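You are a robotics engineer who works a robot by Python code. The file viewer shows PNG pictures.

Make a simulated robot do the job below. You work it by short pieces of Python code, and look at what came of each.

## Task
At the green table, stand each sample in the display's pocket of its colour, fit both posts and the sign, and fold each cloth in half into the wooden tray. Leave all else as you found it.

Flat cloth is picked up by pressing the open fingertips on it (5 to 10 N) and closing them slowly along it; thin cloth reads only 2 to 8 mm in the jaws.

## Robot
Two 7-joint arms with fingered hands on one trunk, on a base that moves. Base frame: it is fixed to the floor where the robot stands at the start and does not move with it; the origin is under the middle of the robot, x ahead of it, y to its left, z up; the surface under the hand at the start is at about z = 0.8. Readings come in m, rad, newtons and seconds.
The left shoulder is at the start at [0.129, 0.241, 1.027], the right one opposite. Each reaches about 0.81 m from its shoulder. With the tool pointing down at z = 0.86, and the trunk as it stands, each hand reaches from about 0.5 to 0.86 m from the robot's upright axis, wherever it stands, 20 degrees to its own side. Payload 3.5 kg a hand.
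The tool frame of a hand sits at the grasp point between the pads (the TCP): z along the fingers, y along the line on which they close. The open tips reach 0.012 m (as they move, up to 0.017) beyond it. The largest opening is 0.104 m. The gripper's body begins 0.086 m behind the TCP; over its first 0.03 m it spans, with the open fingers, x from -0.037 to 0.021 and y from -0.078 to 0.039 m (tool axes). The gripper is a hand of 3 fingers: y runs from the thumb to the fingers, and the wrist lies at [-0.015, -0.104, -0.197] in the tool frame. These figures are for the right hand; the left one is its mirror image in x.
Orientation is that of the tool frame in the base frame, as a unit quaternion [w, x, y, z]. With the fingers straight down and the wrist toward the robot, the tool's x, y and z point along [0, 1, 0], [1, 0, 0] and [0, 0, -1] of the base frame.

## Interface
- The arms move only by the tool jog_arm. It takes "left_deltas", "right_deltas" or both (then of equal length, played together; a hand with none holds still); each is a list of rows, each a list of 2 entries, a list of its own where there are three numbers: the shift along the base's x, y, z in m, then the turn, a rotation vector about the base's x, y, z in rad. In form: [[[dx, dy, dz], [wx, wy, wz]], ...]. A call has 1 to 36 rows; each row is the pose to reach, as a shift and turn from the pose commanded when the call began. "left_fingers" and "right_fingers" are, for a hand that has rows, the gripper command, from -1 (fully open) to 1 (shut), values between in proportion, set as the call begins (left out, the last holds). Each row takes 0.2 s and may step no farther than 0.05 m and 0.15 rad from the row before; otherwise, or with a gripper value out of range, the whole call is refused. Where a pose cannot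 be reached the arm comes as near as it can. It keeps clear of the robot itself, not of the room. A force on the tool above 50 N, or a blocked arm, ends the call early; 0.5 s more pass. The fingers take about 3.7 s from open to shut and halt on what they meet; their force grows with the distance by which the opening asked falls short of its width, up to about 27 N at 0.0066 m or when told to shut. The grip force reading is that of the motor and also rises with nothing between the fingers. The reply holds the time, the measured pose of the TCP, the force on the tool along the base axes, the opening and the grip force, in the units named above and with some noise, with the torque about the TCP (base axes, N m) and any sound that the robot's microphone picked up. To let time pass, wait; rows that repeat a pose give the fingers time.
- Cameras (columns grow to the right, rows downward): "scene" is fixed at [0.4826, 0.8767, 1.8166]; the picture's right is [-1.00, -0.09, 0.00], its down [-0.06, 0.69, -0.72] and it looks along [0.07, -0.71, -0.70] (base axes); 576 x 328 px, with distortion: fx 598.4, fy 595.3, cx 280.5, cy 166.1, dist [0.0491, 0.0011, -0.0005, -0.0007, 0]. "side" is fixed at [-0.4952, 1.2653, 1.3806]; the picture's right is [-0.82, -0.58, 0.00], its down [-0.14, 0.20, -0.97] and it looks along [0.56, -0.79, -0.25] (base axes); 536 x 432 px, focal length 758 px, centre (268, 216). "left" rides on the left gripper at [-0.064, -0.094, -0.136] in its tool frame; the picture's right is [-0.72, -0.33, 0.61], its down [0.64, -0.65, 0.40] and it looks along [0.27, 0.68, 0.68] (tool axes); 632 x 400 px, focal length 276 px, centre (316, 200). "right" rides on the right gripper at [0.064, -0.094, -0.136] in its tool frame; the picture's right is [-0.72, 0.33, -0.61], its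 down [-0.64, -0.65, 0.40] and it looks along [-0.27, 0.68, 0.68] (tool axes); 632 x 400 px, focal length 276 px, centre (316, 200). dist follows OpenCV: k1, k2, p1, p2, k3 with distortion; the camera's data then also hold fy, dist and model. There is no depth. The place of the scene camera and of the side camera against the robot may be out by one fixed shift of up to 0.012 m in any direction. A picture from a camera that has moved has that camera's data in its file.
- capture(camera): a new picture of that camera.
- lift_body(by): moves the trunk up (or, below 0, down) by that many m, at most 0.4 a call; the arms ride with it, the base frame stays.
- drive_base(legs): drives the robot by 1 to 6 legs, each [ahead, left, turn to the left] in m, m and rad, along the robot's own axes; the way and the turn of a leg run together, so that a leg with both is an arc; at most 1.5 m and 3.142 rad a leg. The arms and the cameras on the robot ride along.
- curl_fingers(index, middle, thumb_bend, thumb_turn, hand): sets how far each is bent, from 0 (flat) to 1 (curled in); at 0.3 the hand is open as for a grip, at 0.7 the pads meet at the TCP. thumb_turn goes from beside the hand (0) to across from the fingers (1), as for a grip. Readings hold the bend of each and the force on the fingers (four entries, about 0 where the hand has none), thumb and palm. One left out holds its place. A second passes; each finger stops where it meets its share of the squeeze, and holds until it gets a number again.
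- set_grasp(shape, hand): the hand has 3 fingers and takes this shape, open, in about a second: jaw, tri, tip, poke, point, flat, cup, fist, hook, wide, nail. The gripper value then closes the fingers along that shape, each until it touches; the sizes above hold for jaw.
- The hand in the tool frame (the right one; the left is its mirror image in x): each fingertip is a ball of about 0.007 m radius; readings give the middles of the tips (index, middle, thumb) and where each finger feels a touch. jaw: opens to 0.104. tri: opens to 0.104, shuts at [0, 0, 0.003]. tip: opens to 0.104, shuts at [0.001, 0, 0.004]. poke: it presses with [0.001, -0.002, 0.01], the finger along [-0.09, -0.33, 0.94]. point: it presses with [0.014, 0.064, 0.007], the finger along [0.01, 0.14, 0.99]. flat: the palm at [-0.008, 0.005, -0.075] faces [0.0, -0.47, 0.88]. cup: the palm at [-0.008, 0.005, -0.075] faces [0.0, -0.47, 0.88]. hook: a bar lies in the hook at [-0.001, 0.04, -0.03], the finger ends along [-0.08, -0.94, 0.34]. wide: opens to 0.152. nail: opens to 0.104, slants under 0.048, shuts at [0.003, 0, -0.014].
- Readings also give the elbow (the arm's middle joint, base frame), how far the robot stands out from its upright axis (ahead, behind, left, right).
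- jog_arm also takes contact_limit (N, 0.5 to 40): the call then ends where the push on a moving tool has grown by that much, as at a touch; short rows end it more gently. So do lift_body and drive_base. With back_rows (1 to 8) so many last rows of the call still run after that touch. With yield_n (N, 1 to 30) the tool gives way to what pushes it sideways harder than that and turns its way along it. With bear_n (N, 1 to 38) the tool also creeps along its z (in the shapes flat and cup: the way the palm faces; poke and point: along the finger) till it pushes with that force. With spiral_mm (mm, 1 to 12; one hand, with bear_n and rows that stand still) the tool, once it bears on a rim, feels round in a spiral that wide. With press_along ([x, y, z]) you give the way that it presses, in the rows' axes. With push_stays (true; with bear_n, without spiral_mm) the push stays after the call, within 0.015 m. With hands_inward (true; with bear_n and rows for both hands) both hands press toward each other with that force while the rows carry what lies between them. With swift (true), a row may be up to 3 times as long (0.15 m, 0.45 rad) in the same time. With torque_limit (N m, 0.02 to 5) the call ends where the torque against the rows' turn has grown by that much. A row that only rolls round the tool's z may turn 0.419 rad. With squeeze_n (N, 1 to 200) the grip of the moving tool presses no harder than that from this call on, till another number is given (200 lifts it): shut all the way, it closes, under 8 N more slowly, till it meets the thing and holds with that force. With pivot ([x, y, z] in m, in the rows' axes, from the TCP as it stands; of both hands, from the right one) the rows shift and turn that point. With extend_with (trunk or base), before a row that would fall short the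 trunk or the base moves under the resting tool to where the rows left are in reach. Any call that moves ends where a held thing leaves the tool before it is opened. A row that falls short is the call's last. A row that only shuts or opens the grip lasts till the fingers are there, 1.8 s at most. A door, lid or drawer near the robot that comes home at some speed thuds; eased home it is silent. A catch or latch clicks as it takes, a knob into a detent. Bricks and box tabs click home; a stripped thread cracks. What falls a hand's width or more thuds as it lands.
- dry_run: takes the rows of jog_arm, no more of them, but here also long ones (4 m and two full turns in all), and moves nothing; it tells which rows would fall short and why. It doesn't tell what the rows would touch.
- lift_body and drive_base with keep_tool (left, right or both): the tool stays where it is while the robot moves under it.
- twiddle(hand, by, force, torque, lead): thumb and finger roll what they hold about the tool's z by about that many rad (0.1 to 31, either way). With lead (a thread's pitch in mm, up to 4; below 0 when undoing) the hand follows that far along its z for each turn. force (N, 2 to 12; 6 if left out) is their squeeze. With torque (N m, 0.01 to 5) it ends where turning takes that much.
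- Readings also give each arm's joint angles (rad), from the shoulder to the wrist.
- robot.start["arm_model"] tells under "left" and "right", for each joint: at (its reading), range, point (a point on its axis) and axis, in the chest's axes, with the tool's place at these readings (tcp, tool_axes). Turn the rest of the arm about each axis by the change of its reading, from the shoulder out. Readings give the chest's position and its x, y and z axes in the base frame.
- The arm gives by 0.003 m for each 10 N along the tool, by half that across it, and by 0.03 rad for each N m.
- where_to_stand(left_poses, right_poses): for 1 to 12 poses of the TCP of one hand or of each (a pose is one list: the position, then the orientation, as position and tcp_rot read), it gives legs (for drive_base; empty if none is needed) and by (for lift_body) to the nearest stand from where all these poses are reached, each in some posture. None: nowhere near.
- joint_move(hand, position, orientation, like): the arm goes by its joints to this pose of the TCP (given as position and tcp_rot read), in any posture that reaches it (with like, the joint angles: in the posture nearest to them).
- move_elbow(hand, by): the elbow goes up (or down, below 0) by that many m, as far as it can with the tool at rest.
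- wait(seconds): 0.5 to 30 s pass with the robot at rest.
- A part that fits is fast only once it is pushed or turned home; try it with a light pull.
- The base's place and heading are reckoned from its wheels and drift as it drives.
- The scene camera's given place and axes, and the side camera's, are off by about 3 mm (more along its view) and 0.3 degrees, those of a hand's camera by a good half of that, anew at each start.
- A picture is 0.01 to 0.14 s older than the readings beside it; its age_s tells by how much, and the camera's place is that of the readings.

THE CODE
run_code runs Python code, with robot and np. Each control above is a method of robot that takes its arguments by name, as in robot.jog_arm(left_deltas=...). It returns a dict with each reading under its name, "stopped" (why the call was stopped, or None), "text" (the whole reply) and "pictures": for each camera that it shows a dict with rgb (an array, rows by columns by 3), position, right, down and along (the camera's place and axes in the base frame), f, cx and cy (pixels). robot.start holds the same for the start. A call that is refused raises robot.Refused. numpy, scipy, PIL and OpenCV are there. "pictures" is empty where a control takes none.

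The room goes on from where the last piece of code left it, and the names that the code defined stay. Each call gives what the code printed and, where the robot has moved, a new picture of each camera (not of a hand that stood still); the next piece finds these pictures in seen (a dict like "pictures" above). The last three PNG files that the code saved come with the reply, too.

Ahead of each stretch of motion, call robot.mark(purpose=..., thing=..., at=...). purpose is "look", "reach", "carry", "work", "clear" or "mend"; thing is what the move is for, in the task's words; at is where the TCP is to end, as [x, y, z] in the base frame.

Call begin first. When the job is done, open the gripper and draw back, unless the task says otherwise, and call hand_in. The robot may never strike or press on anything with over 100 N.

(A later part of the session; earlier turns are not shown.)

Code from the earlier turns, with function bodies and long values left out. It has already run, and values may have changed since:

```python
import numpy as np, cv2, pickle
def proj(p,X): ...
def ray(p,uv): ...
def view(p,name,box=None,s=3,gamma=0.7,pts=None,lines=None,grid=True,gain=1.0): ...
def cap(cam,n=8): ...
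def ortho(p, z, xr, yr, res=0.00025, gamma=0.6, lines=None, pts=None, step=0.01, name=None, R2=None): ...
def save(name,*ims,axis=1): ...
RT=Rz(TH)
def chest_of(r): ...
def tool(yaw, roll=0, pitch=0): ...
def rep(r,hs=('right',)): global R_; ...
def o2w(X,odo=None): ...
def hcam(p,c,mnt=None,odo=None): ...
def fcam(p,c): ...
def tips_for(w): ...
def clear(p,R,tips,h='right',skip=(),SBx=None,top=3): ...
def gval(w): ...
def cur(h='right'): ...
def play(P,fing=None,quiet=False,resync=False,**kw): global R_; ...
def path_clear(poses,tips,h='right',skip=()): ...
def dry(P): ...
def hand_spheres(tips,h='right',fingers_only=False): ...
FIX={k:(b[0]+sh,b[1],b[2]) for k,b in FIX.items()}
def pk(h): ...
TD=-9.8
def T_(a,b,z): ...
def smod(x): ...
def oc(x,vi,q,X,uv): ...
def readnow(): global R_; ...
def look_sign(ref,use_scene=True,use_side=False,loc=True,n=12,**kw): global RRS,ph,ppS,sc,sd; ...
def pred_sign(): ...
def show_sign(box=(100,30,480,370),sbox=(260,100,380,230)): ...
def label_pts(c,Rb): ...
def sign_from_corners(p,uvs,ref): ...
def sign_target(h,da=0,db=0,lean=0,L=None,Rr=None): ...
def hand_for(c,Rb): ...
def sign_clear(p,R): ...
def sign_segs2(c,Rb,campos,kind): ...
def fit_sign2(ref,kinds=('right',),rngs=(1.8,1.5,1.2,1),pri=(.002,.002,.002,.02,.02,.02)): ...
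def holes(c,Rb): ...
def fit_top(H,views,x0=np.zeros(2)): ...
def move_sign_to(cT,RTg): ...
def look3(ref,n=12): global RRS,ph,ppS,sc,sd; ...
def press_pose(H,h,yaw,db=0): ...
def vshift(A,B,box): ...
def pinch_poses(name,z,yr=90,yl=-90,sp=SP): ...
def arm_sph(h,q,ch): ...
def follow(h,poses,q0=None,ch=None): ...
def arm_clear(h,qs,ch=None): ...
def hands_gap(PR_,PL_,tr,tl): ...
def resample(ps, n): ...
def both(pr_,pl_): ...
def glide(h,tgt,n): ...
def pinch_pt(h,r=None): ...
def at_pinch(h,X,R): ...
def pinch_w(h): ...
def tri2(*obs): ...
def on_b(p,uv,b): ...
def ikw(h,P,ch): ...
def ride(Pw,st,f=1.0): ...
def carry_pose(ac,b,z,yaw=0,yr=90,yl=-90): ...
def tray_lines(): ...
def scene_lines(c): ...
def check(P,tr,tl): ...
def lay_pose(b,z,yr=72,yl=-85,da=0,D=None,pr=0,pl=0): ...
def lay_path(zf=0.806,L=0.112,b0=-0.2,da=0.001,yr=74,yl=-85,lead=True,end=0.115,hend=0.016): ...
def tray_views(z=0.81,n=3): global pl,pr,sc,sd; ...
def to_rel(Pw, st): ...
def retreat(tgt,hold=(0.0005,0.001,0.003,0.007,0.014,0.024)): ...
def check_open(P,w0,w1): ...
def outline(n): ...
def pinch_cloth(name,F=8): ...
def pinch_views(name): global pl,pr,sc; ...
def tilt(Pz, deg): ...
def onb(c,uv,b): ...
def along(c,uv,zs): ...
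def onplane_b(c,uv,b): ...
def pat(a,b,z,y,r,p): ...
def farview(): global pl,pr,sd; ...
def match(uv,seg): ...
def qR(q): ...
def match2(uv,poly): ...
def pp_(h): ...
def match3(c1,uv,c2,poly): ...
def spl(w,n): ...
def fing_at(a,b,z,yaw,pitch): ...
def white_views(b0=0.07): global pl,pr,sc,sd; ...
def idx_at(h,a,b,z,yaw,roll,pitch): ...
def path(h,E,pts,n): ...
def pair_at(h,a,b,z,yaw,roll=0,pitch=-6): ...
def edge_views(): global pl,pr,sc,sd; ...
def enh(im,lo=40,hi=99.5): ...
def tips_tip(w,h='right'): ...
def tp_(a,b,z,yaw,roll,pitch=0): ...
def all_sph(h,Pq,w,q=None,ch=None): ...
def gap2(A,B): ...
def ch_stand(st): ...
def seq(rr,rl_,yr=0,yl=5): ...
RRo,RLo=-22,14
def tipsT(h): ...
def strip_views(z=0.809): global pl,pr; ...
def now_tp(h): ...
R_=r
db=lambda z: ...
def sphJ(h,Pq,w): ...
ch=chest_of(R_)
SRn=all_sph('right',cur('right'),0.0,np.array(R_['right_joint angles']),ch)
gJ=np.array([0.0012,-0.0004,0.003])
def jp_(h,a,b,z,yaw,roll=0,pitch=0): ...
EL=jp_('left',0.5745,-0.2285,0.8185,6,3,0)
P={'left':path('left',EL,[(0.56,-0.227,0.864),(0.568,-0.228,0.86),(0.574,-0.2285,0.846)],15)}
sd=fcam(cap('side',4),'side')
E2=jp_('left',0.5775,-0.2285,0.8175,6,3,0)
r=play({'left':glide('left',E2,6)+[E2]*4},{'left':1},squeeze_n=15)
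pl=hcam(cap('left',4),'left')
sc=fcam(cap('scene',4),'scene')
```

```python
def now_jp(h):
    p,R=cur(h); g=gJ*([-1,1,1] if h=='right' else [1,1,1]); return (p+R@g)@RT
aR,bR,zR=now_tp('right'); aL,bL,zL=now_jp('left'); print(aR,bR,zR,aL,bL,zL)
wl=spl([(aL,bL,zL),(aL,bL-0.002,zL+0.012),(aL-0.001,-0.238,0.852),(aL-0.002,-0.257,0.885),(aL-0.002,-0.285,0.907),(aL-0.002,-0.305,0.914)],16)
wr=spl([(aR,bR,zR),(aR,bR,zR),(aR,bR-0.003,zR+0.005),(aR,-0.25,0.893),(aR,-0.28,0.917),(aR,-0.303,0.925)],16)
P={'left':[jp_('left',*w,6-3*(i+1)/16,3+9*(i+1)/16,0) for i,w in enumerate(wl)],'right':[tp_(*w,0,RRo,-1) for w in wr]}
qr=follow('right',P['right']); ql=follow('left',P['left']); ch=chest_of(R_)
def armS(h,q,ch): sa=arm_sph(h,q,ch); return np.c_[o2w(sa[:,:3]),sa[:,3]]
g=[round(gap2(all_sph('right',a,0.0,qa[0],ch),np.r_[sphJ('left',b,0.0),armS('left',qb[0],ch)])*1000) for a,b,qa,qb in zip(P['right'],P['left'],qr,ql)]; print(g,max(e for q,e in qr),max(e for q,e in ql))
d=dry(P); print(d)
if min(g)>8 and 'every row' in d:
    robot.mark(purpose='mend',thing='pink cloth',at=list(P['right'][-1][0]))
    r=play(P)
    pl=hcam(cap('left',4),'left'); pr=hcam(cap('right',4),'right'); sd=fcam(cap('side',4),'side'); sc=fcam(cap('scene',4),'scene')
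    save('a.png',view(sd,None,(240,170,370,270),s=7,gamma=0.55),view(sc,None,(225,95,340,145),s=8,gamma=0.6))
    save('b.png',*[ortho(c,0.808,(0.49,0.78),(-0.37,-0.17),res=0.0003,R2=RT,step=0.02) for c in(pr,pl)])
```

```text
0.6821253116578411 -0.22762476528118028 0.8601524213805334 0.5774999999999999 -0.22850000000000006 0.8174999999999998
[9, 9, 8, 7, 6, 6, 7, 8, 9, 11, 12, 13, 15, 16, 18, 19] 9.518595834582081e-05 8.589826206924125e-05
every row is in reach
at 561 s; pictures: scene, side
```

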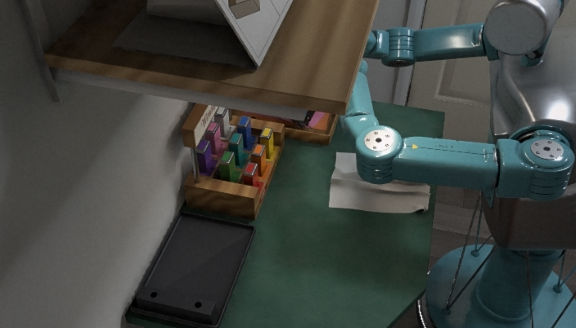

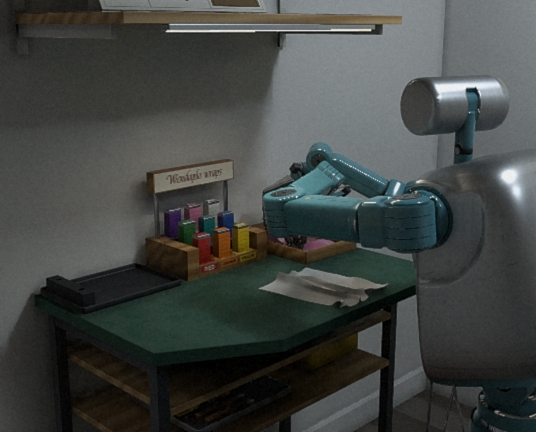

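```python
P['left']=[jp_('left',*w,6-3*(i+1)/16,np.interp(i,[-1,6,15],[3,13,14]),0) for i,w in enumerate(wl)]
ql=follow('left',P['left'])
g=[round(gap2(all_sph('right',a,0.0,qa[0],ch),np.r_[sphJ('left',b,0.0),armS('left',qb[0],ch)])*1000) for a,b,qa,qb in zip(P['right'],P['left'],qr,ql)]; print(g,max(e for q,e in qr),max(e for q,e in ql))
d=dry(P); print(d)
if min(g)>8 and 'every row' in d:
    robot.mark(purpose='mend',thing='pink cloth',at=list(P['right'][-1][0]))
    r=play(P)
    pl=hcam(cap('left',4),'left'); pr=hcam(cap('right',4),'right'); sd=fcam(cap('side',4),'side'); sc=fcam(cap('scene',4),'scene')
    save('a.png',view(sd,None,(240,170,370,270),s=7,gamma=0.55),view(sc,None,(225,95,340,145),s=8,gamma=0.6))
    save('b.png',*[ortho(c,0.808,(0.49,0.78),(-0.37,-0.17),res=0.0003,R2=RT,step=0.02) for c in(pr,pl)])
```

```text
[11, 13, 14, 15, 16, 18, 18, 18, 18, 19, 19, 20, 20, 21, 22, 22] 9.518595834582081e-05 9.915511534969751e-05
every row is in reach
left err mm [ 0.3 -0.6 -0.4] deg [-0.5  -0.14  0.24]
right err mm [ 0.  -0.4  0.2] deg [ 0.08 -0.09 -0.29]
t 564.6 stopped None
left p [0.5141, -0.4056, 0.9168] F [-0.3, -0.8, 0.6] M [0.15, 0.03, 0.06] w 0.0 gf 15.2 bend [0.7, 0.71, 0.7, 1.0] ff [0.0, 0.0, 0.0, 0.1, 0.0, 0.0]
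right p [0.6192, -0.4226, 0.9283] F [-0.7, 0.2, 0.6] M [-0.04, -0.04, -0.05] w 0.0 gf 7.0 bend [0.66, 1.0, 0.7, 1.0] ff [0.0, 0.0, 0.0, 0.0, 0.0, 0.0]
left joints allow a turn about the tool's z of: [1.745, -0.349] | right joints allow a turn about the tool's z of: [0.873, -1.222]
at 565 s; pictures: scene, right, left, side, a.png, b.png
```

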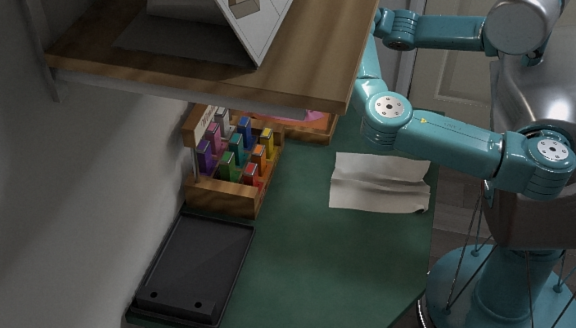

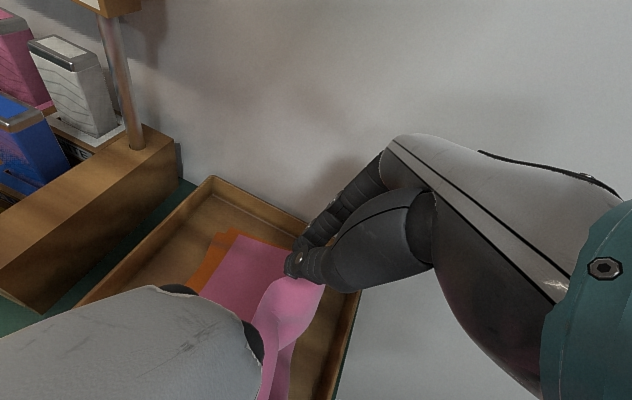

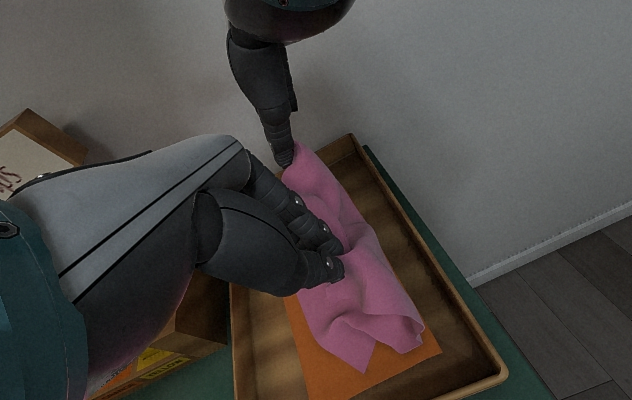

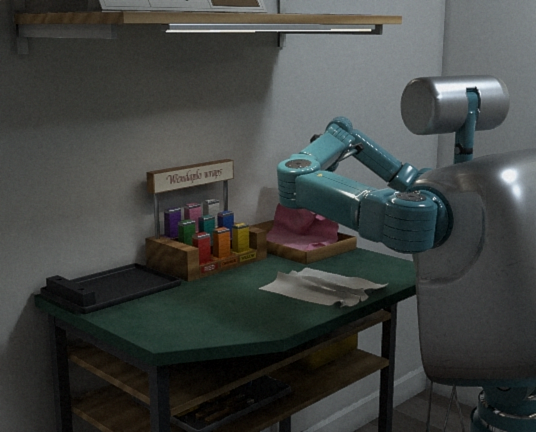

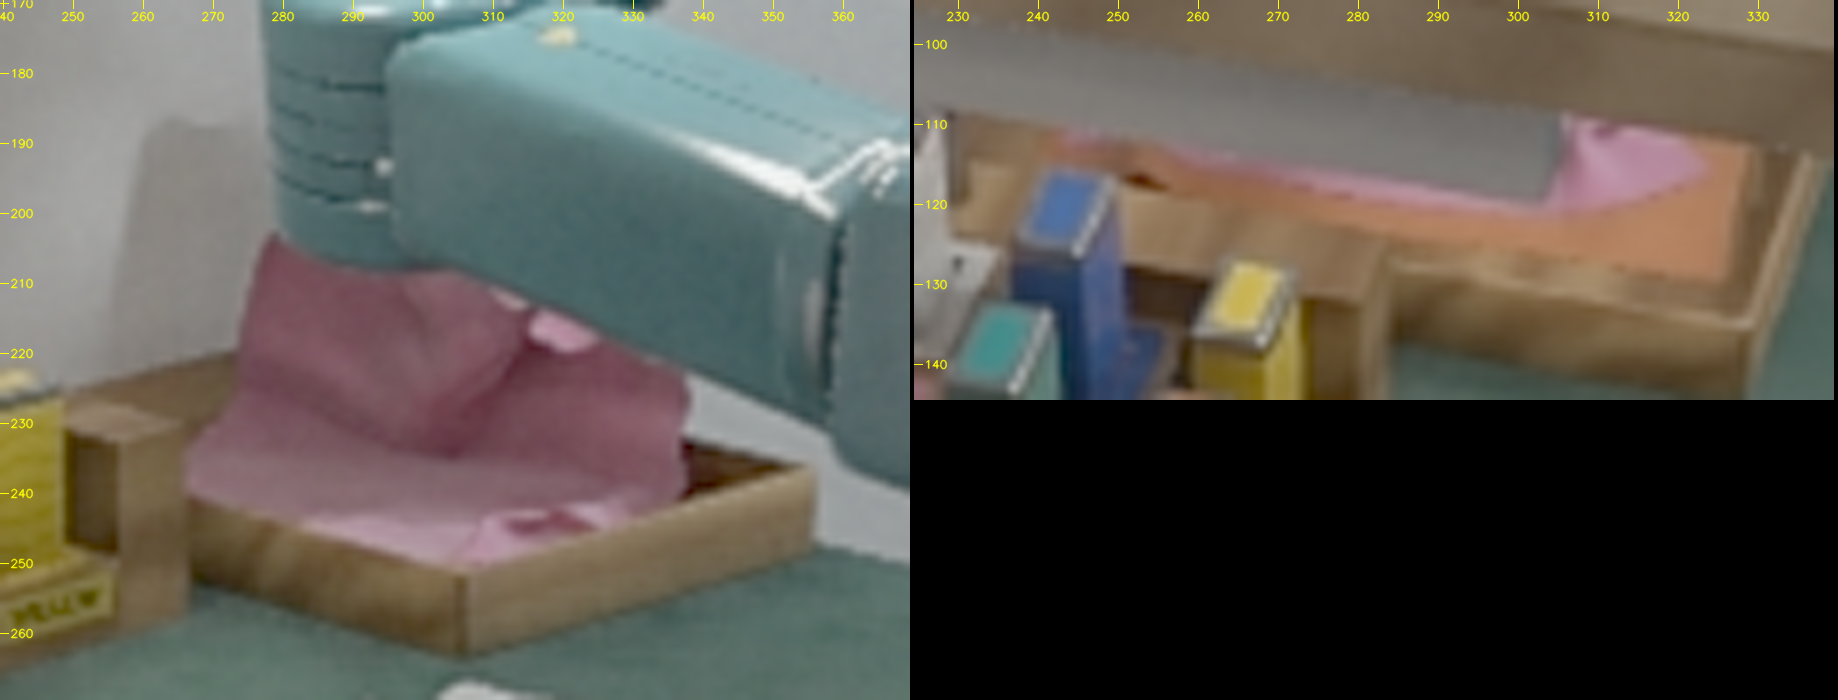

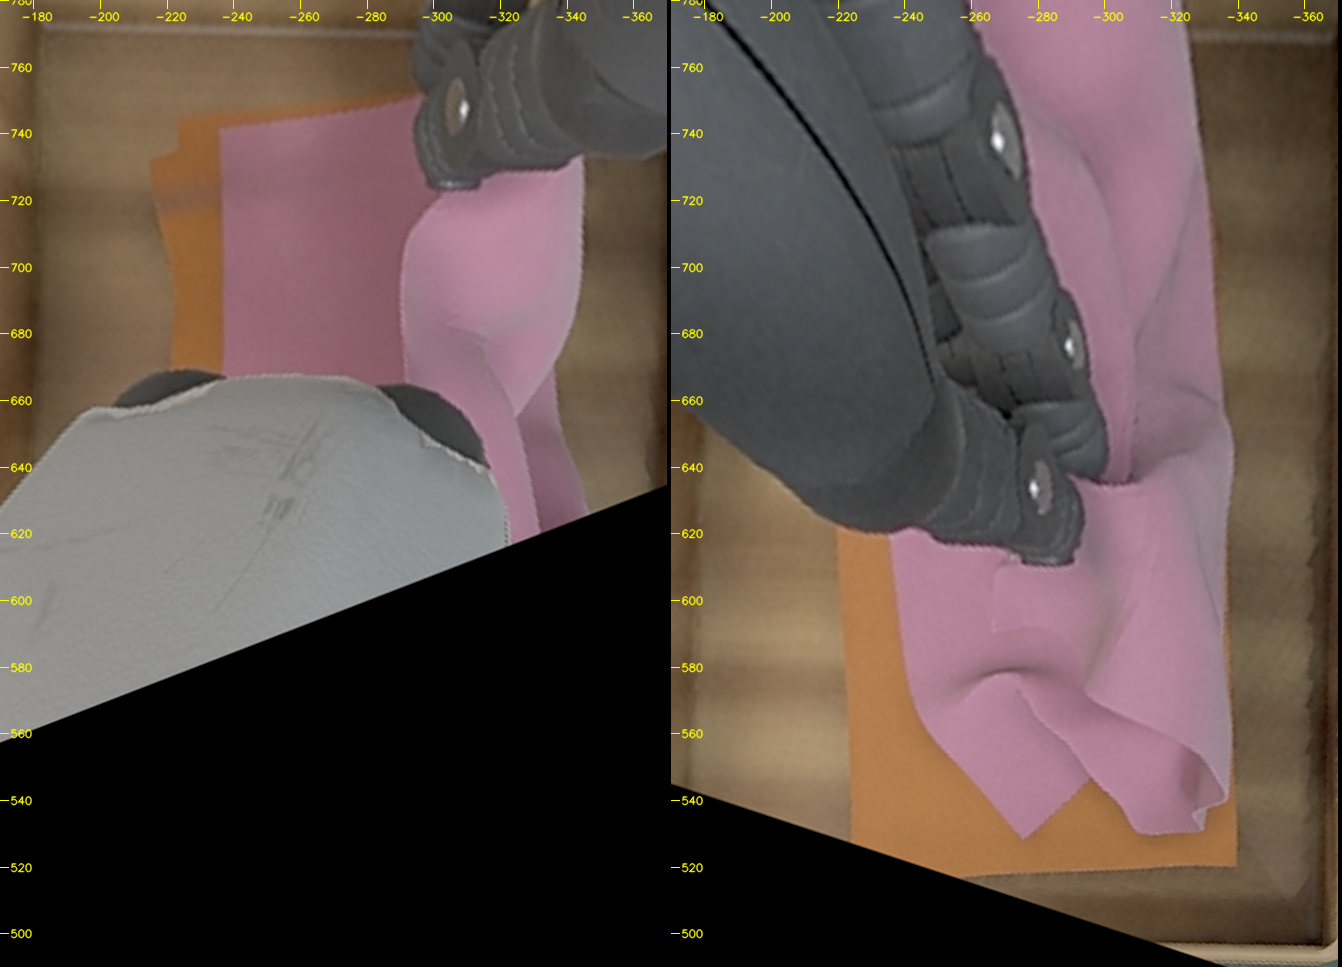

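```python
pl=hcam(cap('left',8),'left'); pr=hcam(cap('right',8),'right'); sd=fcam(cap('side',8),'side')
XR_=T_(*now_tp('right')); XL_=T_(*now_jp('left'))
print(proj(sd,np.array([XR_,XL_])))
save('a.png',view(pl,None,(255,120,445,385),s=4.5,gamma=0.5),view(pr,None,(200,215,350,400),s=5,gamma=0.5))
print(FIX['shelf'][0]@RT,FIX['shelf'][2], FIX['sign'][0]@RT,FIX['sign'][2])
```

```text
[[287.9044 195.892 ]
 [317.7095 206.1586]]
[ 0.5935 -0.0216  1.3857] [0.2075 0.43   0.035 ] [ 0.7398 -0.014   1.0166] [0.0129 0.1285 0.0245]
at 565 s; pictures: a.png
```

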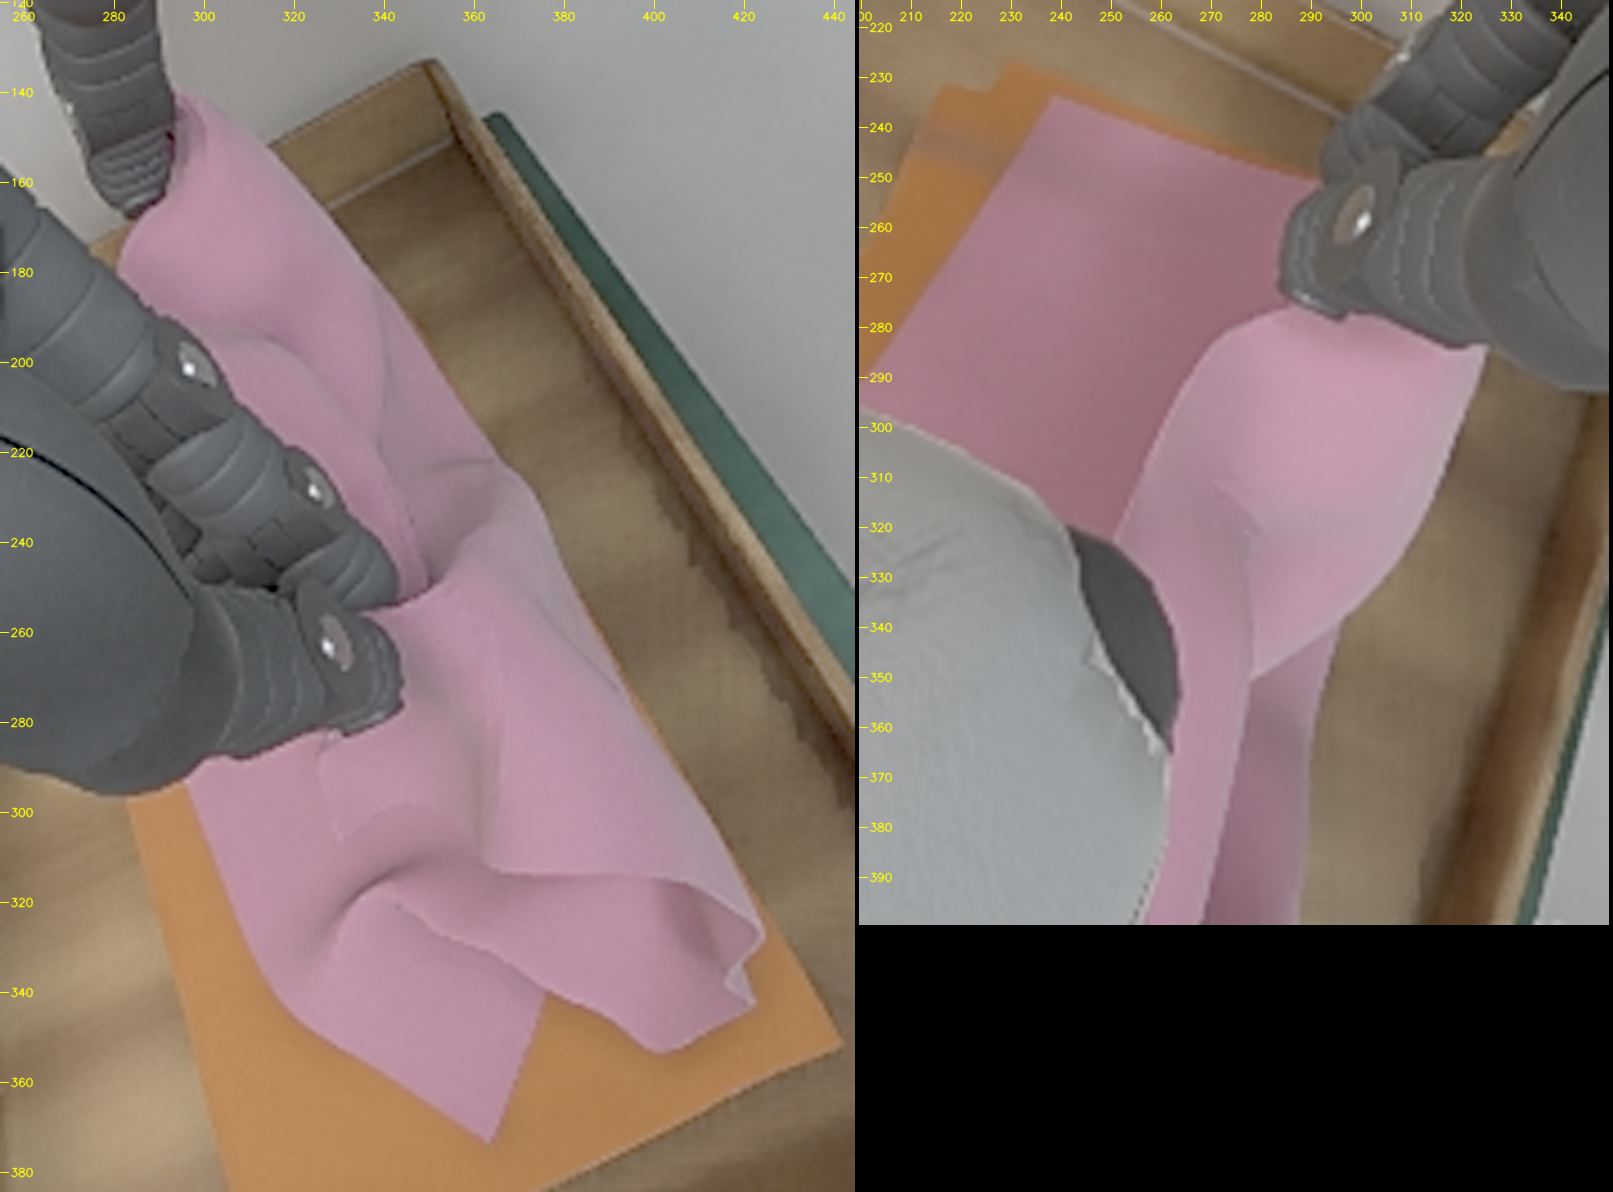

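```python
def two(wr,wl,rr=RRo,rl=14,pr_=-1,pl_=0,yr=0,yl=3):
    n=len(wr); f=lambda v:np.broadcast_to(v,(n,))
    return {'right':[tp_(*w,y,r_,p_) for w,y,r_,p_ in zip(wr,f(yr),f(rr),f(pr_))],'left':[jp_('left',*w,y,r_,p_) for w,y,r_,p_ in zip(wl,f(yl),f(rl),f(pl_))]}
def chk2(P,dry_=True):
    qr=follow('right',P['right']); ql=follow('left',P['left']); ch=chest_of(R_)
    g=[round(gap2(all_sph('right',a,0.0,qa[0],ch),np.r_[sphJ('left',b,0.0),armS('left',qb[0],ch)])*1000) for a,b,qa,qb in zip(P['right'],P['left'],qr,ql)]
    print('gap',min(g),'ik',round(max(e for q,e in qr),4),round(max(e for q,e in ql),4),qr[-1][0].round(2),ql[-1][0].round(2),arm_clear('right',qr),arm_clear('left',ql))
    print(path_clear(P['right'],tips_tip(0.0),skip=('table',)),path_clear(P['left'],tips_for(0.0)*[-1,1,1],'left',skip=('table',)))
    d=dry(P) if dry_ else ''; print(d); return min(g)>8 and 'every row' in d
aR,bR,zR=now_tp('right'); aL,bL,zL=now_jp('left')
n=16; u=np.arange(1,n+1)/n
wr=spl([(aR,bR,zR),(0.697,-0.297,0.962),(0.708,-0.27,1.005),(0.712,-0.238,1.04),(0.712,-0.215,1.058)],n)
wl=spl([(aL,bL,zL),(aL,-0.298,0.95),(aL,-0.27,0.992),(aL,-0.238,1.027),(aL,-0.215,1.045)],n)
for pt in(0,10,20):
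    P=two(wr,wl,pr_=-1+pt*u,pl_=0*u); chk2(P)
```

```text
gap 14 ik 0.0011 0.0001 [ 2.18 -0.13 -0.62  0.2   0.81 -1.3   0.46] [ 2.15  0.12 -1.23  1.28  1.21 -1.54  1.21] (59, 'shelf', 15) (63, 'shelf', 15)
((21.2, 'wall', 'middle0'), 12) ((68.0, 'shelf', 'flange'), 15)
every row is in reach
gap 19 ik 0.0001 0.0001 [ 1.91  0.04 -0.67  0.88  0.67 -1.41  0.77] [ 2.15  0.12 -1.23  1.28  1.21 -1.54  1.21] (78, 'shelf', 15) (63, 'shelf', 15)
((29.7, 'wall', 'index0'), 10) ((68.0, 'shelf', 'flange'), 15)
every row is in reach
gap -5 ik 0.0001 0.0001 [ 1.8   0.11 -0.71  1.16  0.52 -1.39  0.92] [ 2.15  0.12 -1.23  1.28  1.21 -1.54  1.21] (101, 'shelf', 14) (63, 'shelf', 15)
((34.2, 'wall', 'index0'), 9) ((68.0, 'shelf', 'flange'), 15)
every row is in reach
at 565 s; pictures: scene, side
```

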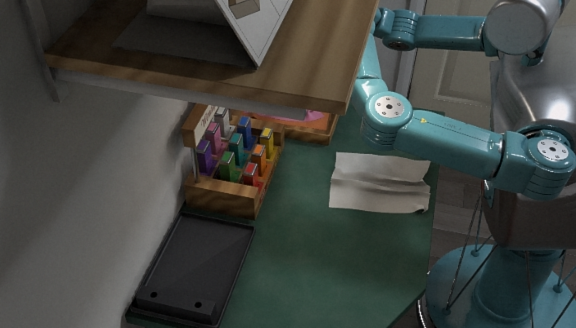

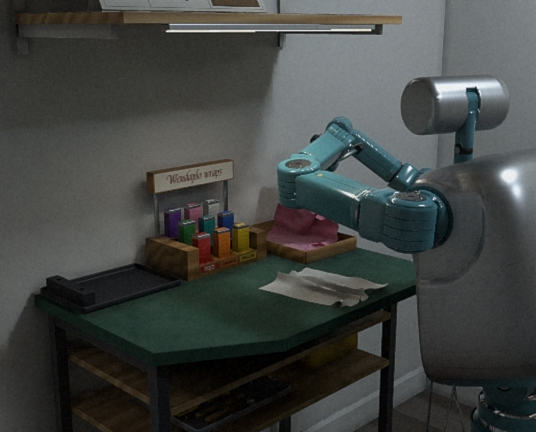

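```python
n=20; u=np.arange(1,n+1)/n
wr=spl([(aR,bR,zR),(0.697,-0.297,0.962),(0.708,-0.27,1.005),(0.712,-0.238,1.04),(0.712,-0.215,1.058)],n)
wl=spl([(aL,bL,zL),(aL,-0.298,0.95),(aL,-0.27,0.992),(aL,-0.238,1.027),(aL,-0.215,1.045)],n)
P=two(wr,wl,pr_=-1+10*u)
robot.mark(purpose='mend',thing='pink cloth',at=list(P['right'][-1][0]))
r=play(P)
def hang_views(box=(235,120,380,275)):
    global pl,pr,sd,sc
    pl=hcam(cap('left',4),'left'); pr=hcam(cap('right',4),'right'); sd=fcam(cap('side',4),'side'); sc=fcam(cap('scene',4),'scene')
    save('a.png',view(sd,None,box,s=6,gamma=0.55),view(sc,None,(225,95,340,145),s=7,gamma=0.6))
    save('b.png',view(pl,None,(220,100,440,400),s=3.5,gamma=0.5),view(pr,None,(150,200,370,400),s=4,gamma=0.5))
hang_views()
```

```text
right err mm [-0.1  0.1 -0.2] deg [ 0.28 -0.06  0.07]
left err mm [ 0.7 -0.4 -0.2] deg [-0.43 -0.24  0.09]
t 569.3 stopped None
right p [0.6631, -0.3405, 1.0609] F [-1.9, 0.0, 0.5] M [0.02, 0.01, 0.0] w 0.0 gf 7.3 bend [0.66, 1.0, 0.7, 1.0] ff [0.1, 0.0, 0.0, 0.0, 0.0, 0.0]
left p [0.53, -0.3168, 1.048] F [1.4, -1.6, 1.2] M [0.22, 0.06, 0.07] w 0.0 gf 15.1 bend [0.7, 0.71, 0.7, 1.0] ff [0.0, 0.0, 0.1, 0.1, 0.1, 0.0]
left joints allow a turn about the tool's z of: [1.571, -0.349] | right joints allow a turn about the tool's z of: [0.524, -0.873]
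at 570 s; pictures: scene, right, left, side, a.png, b.png
```

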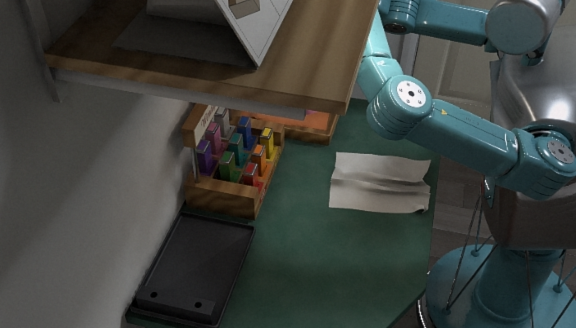

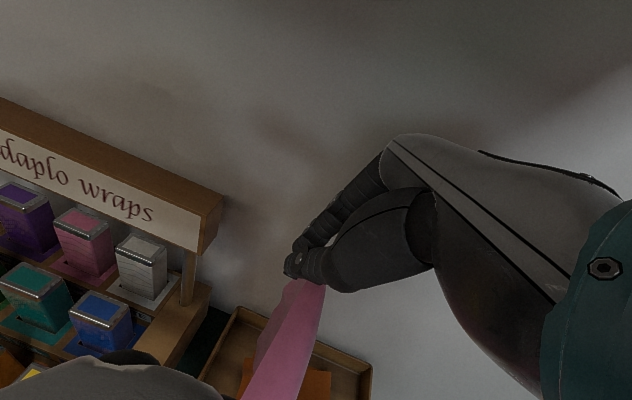

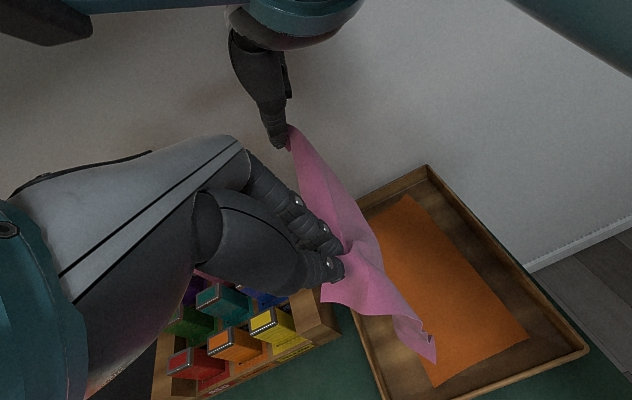

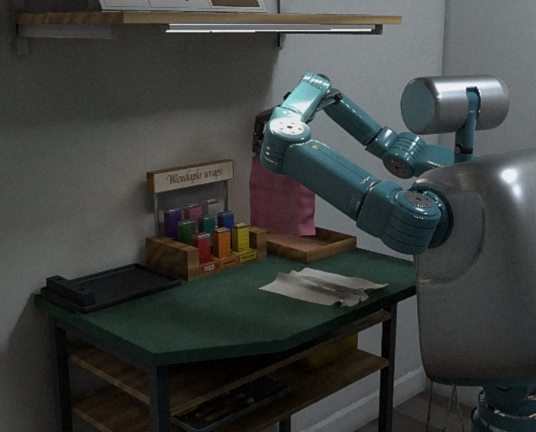

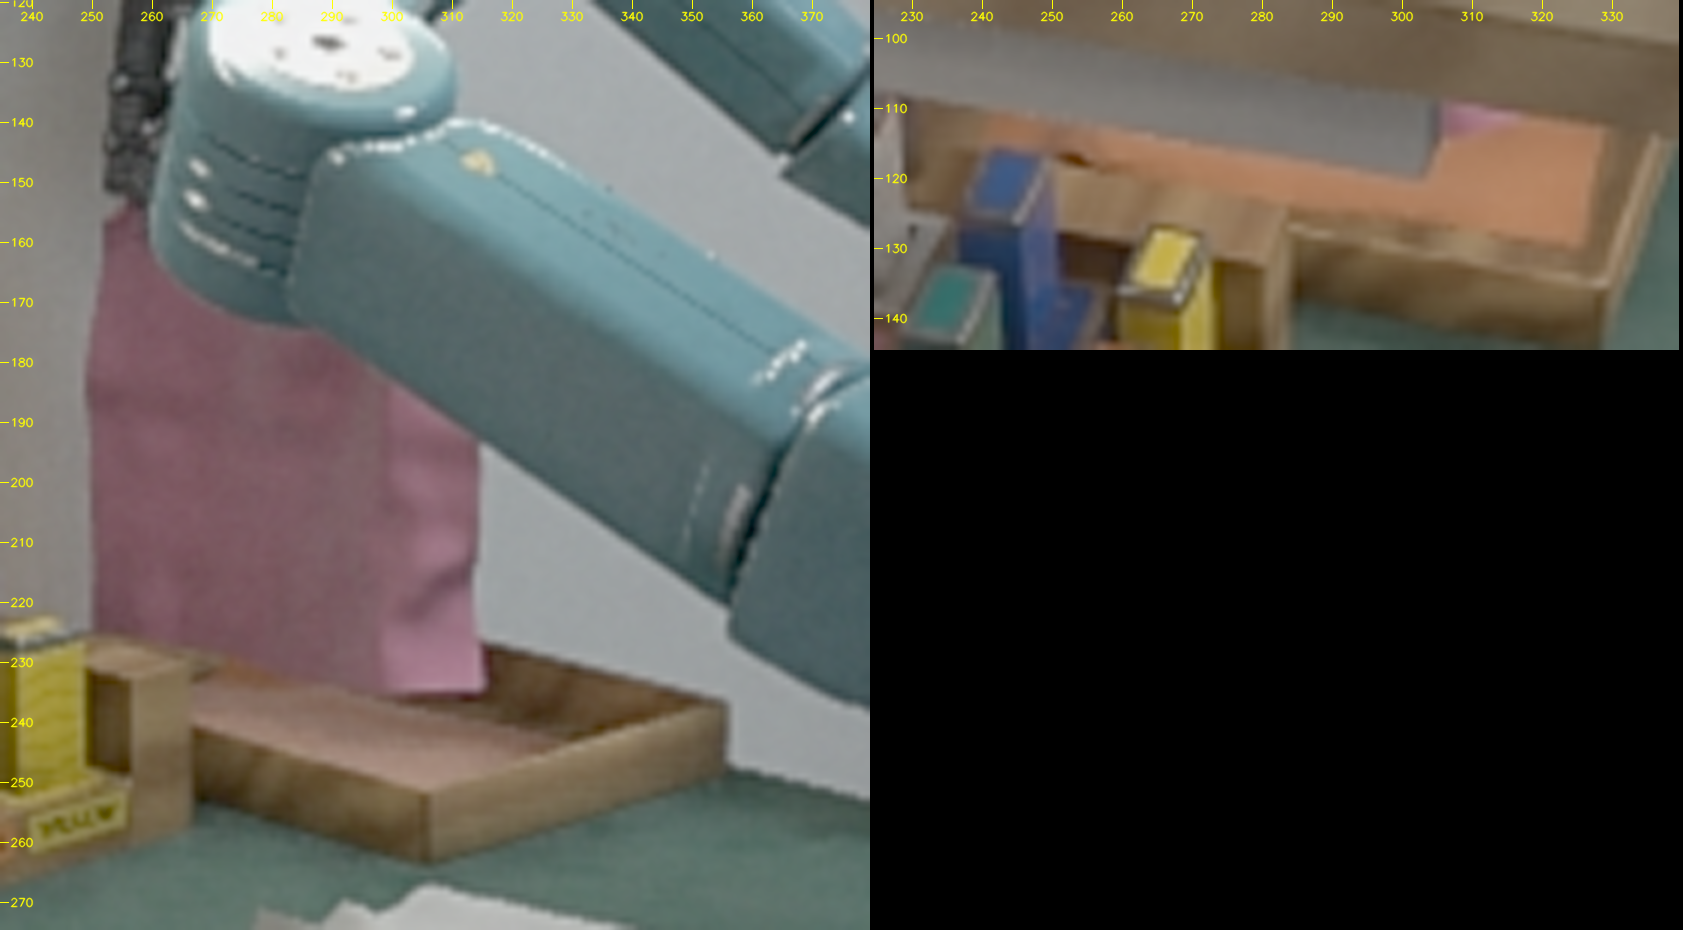

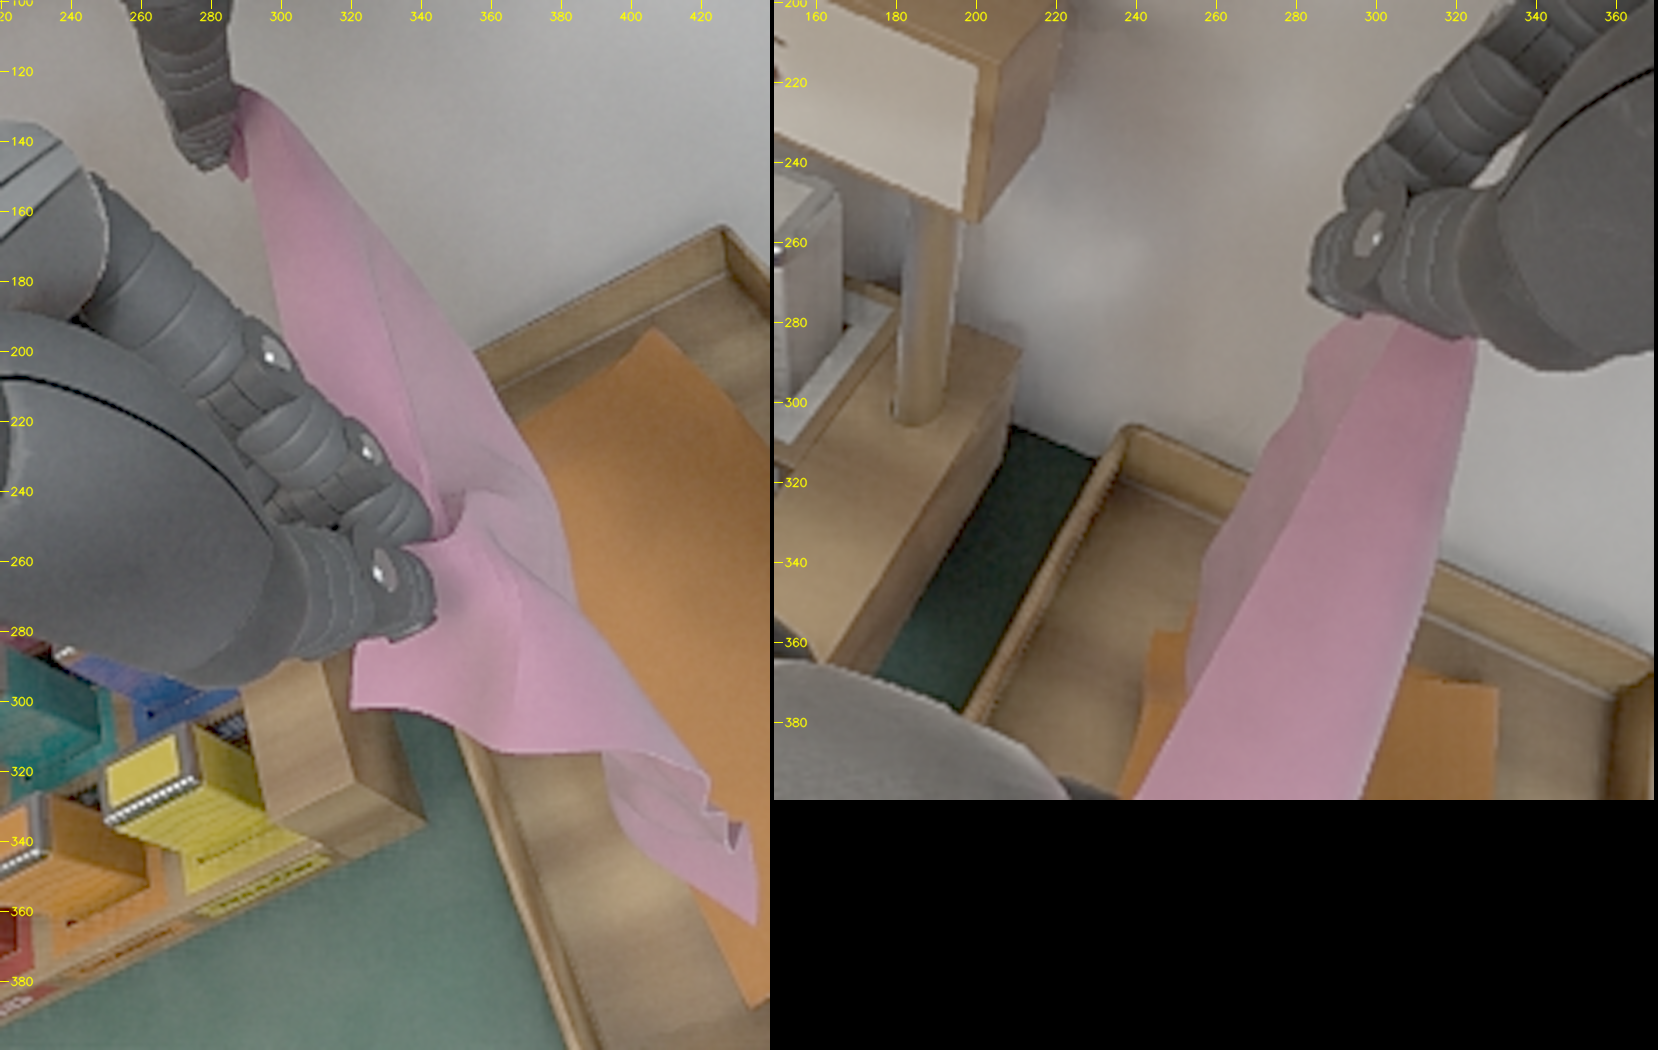

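```python
def t3(*obs):
    X,e=tri2(*obs); return (X@RT).round(4),np.round(e,1).tolist()
print('near bottom',t3((pl,(436,364)),(sd,(315.7,234.5))))
print('bend',t3((pl,(398,338)),(sd,(298,235.3))), t3((pl,(405,346)),(sd,(301,235.6))))
print('near top corner');along(pl,(320.5,302),(1.02,1.03,1.04))
for uv in[(250.3,224),(260,226.5),(275,230),(290,233.5),(249,183),(252,158)]:
    print(uv,[ (np.array(onplane_b(sd,uv,b)).round(3).tolist()) for b in(-0.215,-0.235)])
pl=hcam(cap('left',8),'left'); sd=fcam(cap('side',10),'side'); sc=fcam(cap('scene',10),'scene')
save('a.png',view(sd,None,(240,185,330,250),s=12,gamma=0.5),view(sc,None,(295,100,335,125),s=16,gamma=0.6))
save('b.png',view(pl,None,(370,280,460,380),s=9,gamma=0.45),ortho(pl,0.807,(0.49,0.78),(-0.37,-0.17),res=0.0003,R2=RT,step=0.02))
```

```text
near bottom (array([ 0.5246, -0.2397,  0.8595]), [[0.8, 0.4], [-0.2, -0.0]])
bend (array([ 0.5615, -0.2152,  0.8546]), [[-0.6, -0.4], [0.3, 0.1]]) (array([ 0.5523, -0.2178,  0.855 ]), [[-1.4, -0.8], [0.6, 0.2]])
near top corner
   [ 0.5625 -0.1942  1.02  ]
   [ 0.558  -0.1973  1.03  ]
   [ 0.5535 -0.2004  1.04  ]
(250.3, 224) [[0.739, -0.215, 0.851], [0.76, -0.235, 0.844]]
(260, 226.5) [[0.701, -0.215, 0.852], [0.722, -0.235, 0.844]]
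(275, 230) [[0.645, -0.215, 0.853], [0.664, -0.235, 0.845]]
(290, 233.5) [[0.59, -0.215, 0.854], [0.609, -0.235, 0.846]]
(249, 183) [[0.743, -0.215, 0.965], [0.764, -0.235, 0.959]]
(252, 158) [[0.731, -0.215, 1.035], [0.752, -0.235, 1.03]]
at 570 s; pictures: a.png, b.png
```

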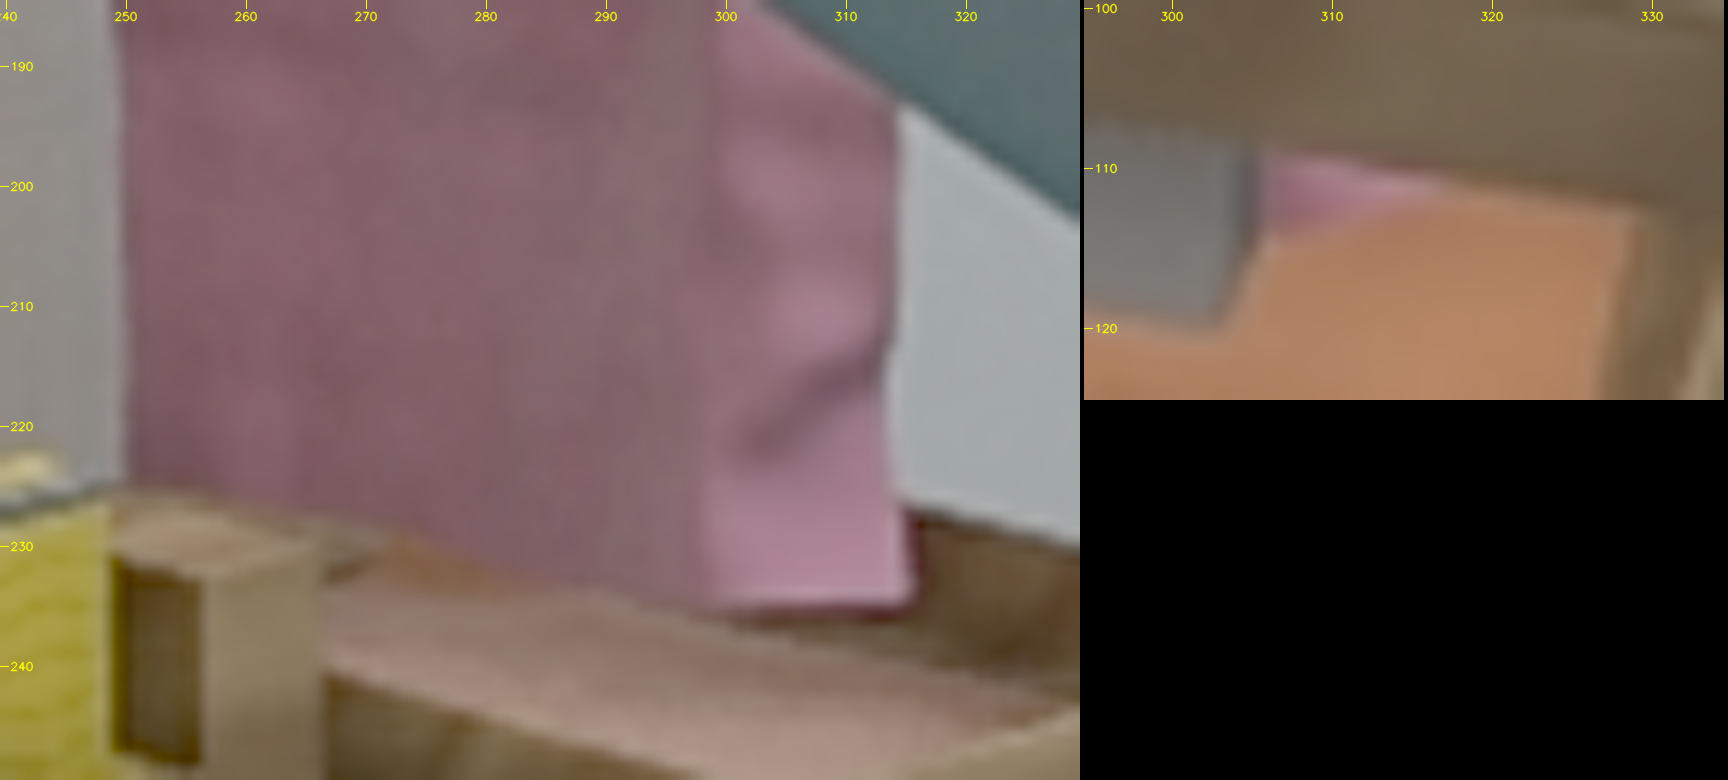

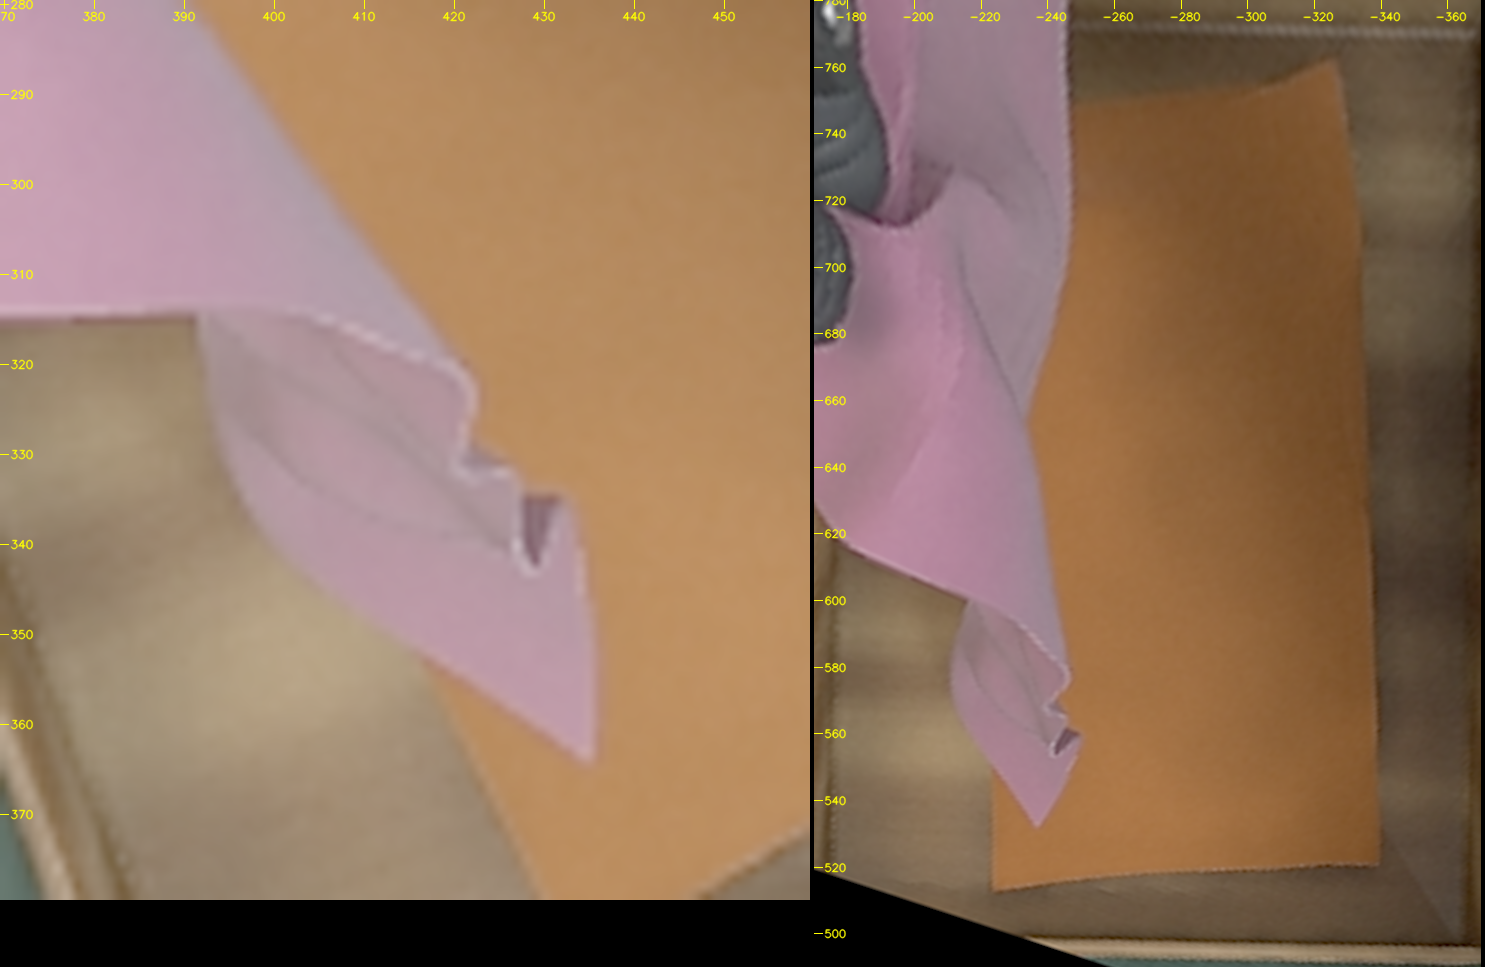

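```python
from scipy.optimize import brentq
pr=hcam(cap('right',8),'right')
for uv in[(284,288),(281,300),(268,322),(257,339),(254,355),(253,368)]:
    o,d=ray(pr,uv); f=lambda t: proj(sd,(o+d*t)[None])[0,0]-250.0
    try: t=brentq(f,0.1,0.6); print(uv,((o+d*t)@RT).round(3))
    except Exception as e: print(uv,e)
save('a.png',view(pr,None,(215,270,335,400),s=7,gamma=0.45),ortho(pl,0.835,(0.47,0.66),(-0.24,-0.14),res=0.00025,R2=RT,step=0.01),ortho(pr,0.835,(0.62,0.80),(-0.24,-0.14),res=0.00025,R2=RT,step=0.01))
```

```text
(284, 288) [ 0.742 -0.218  0.969]
(281, 300) [ 0.746 -0.221  0.941]
(268, 322) [ 0.746 -0.22   0.89 ]
(257, 339) [ 0.744 -0.218  0.844]
(254, 355) [ 0.753 -0.226  0.773]
(253, 368) [ 0.765 -0.237  0.69 ]
at 570 s; pictures: a.png
```

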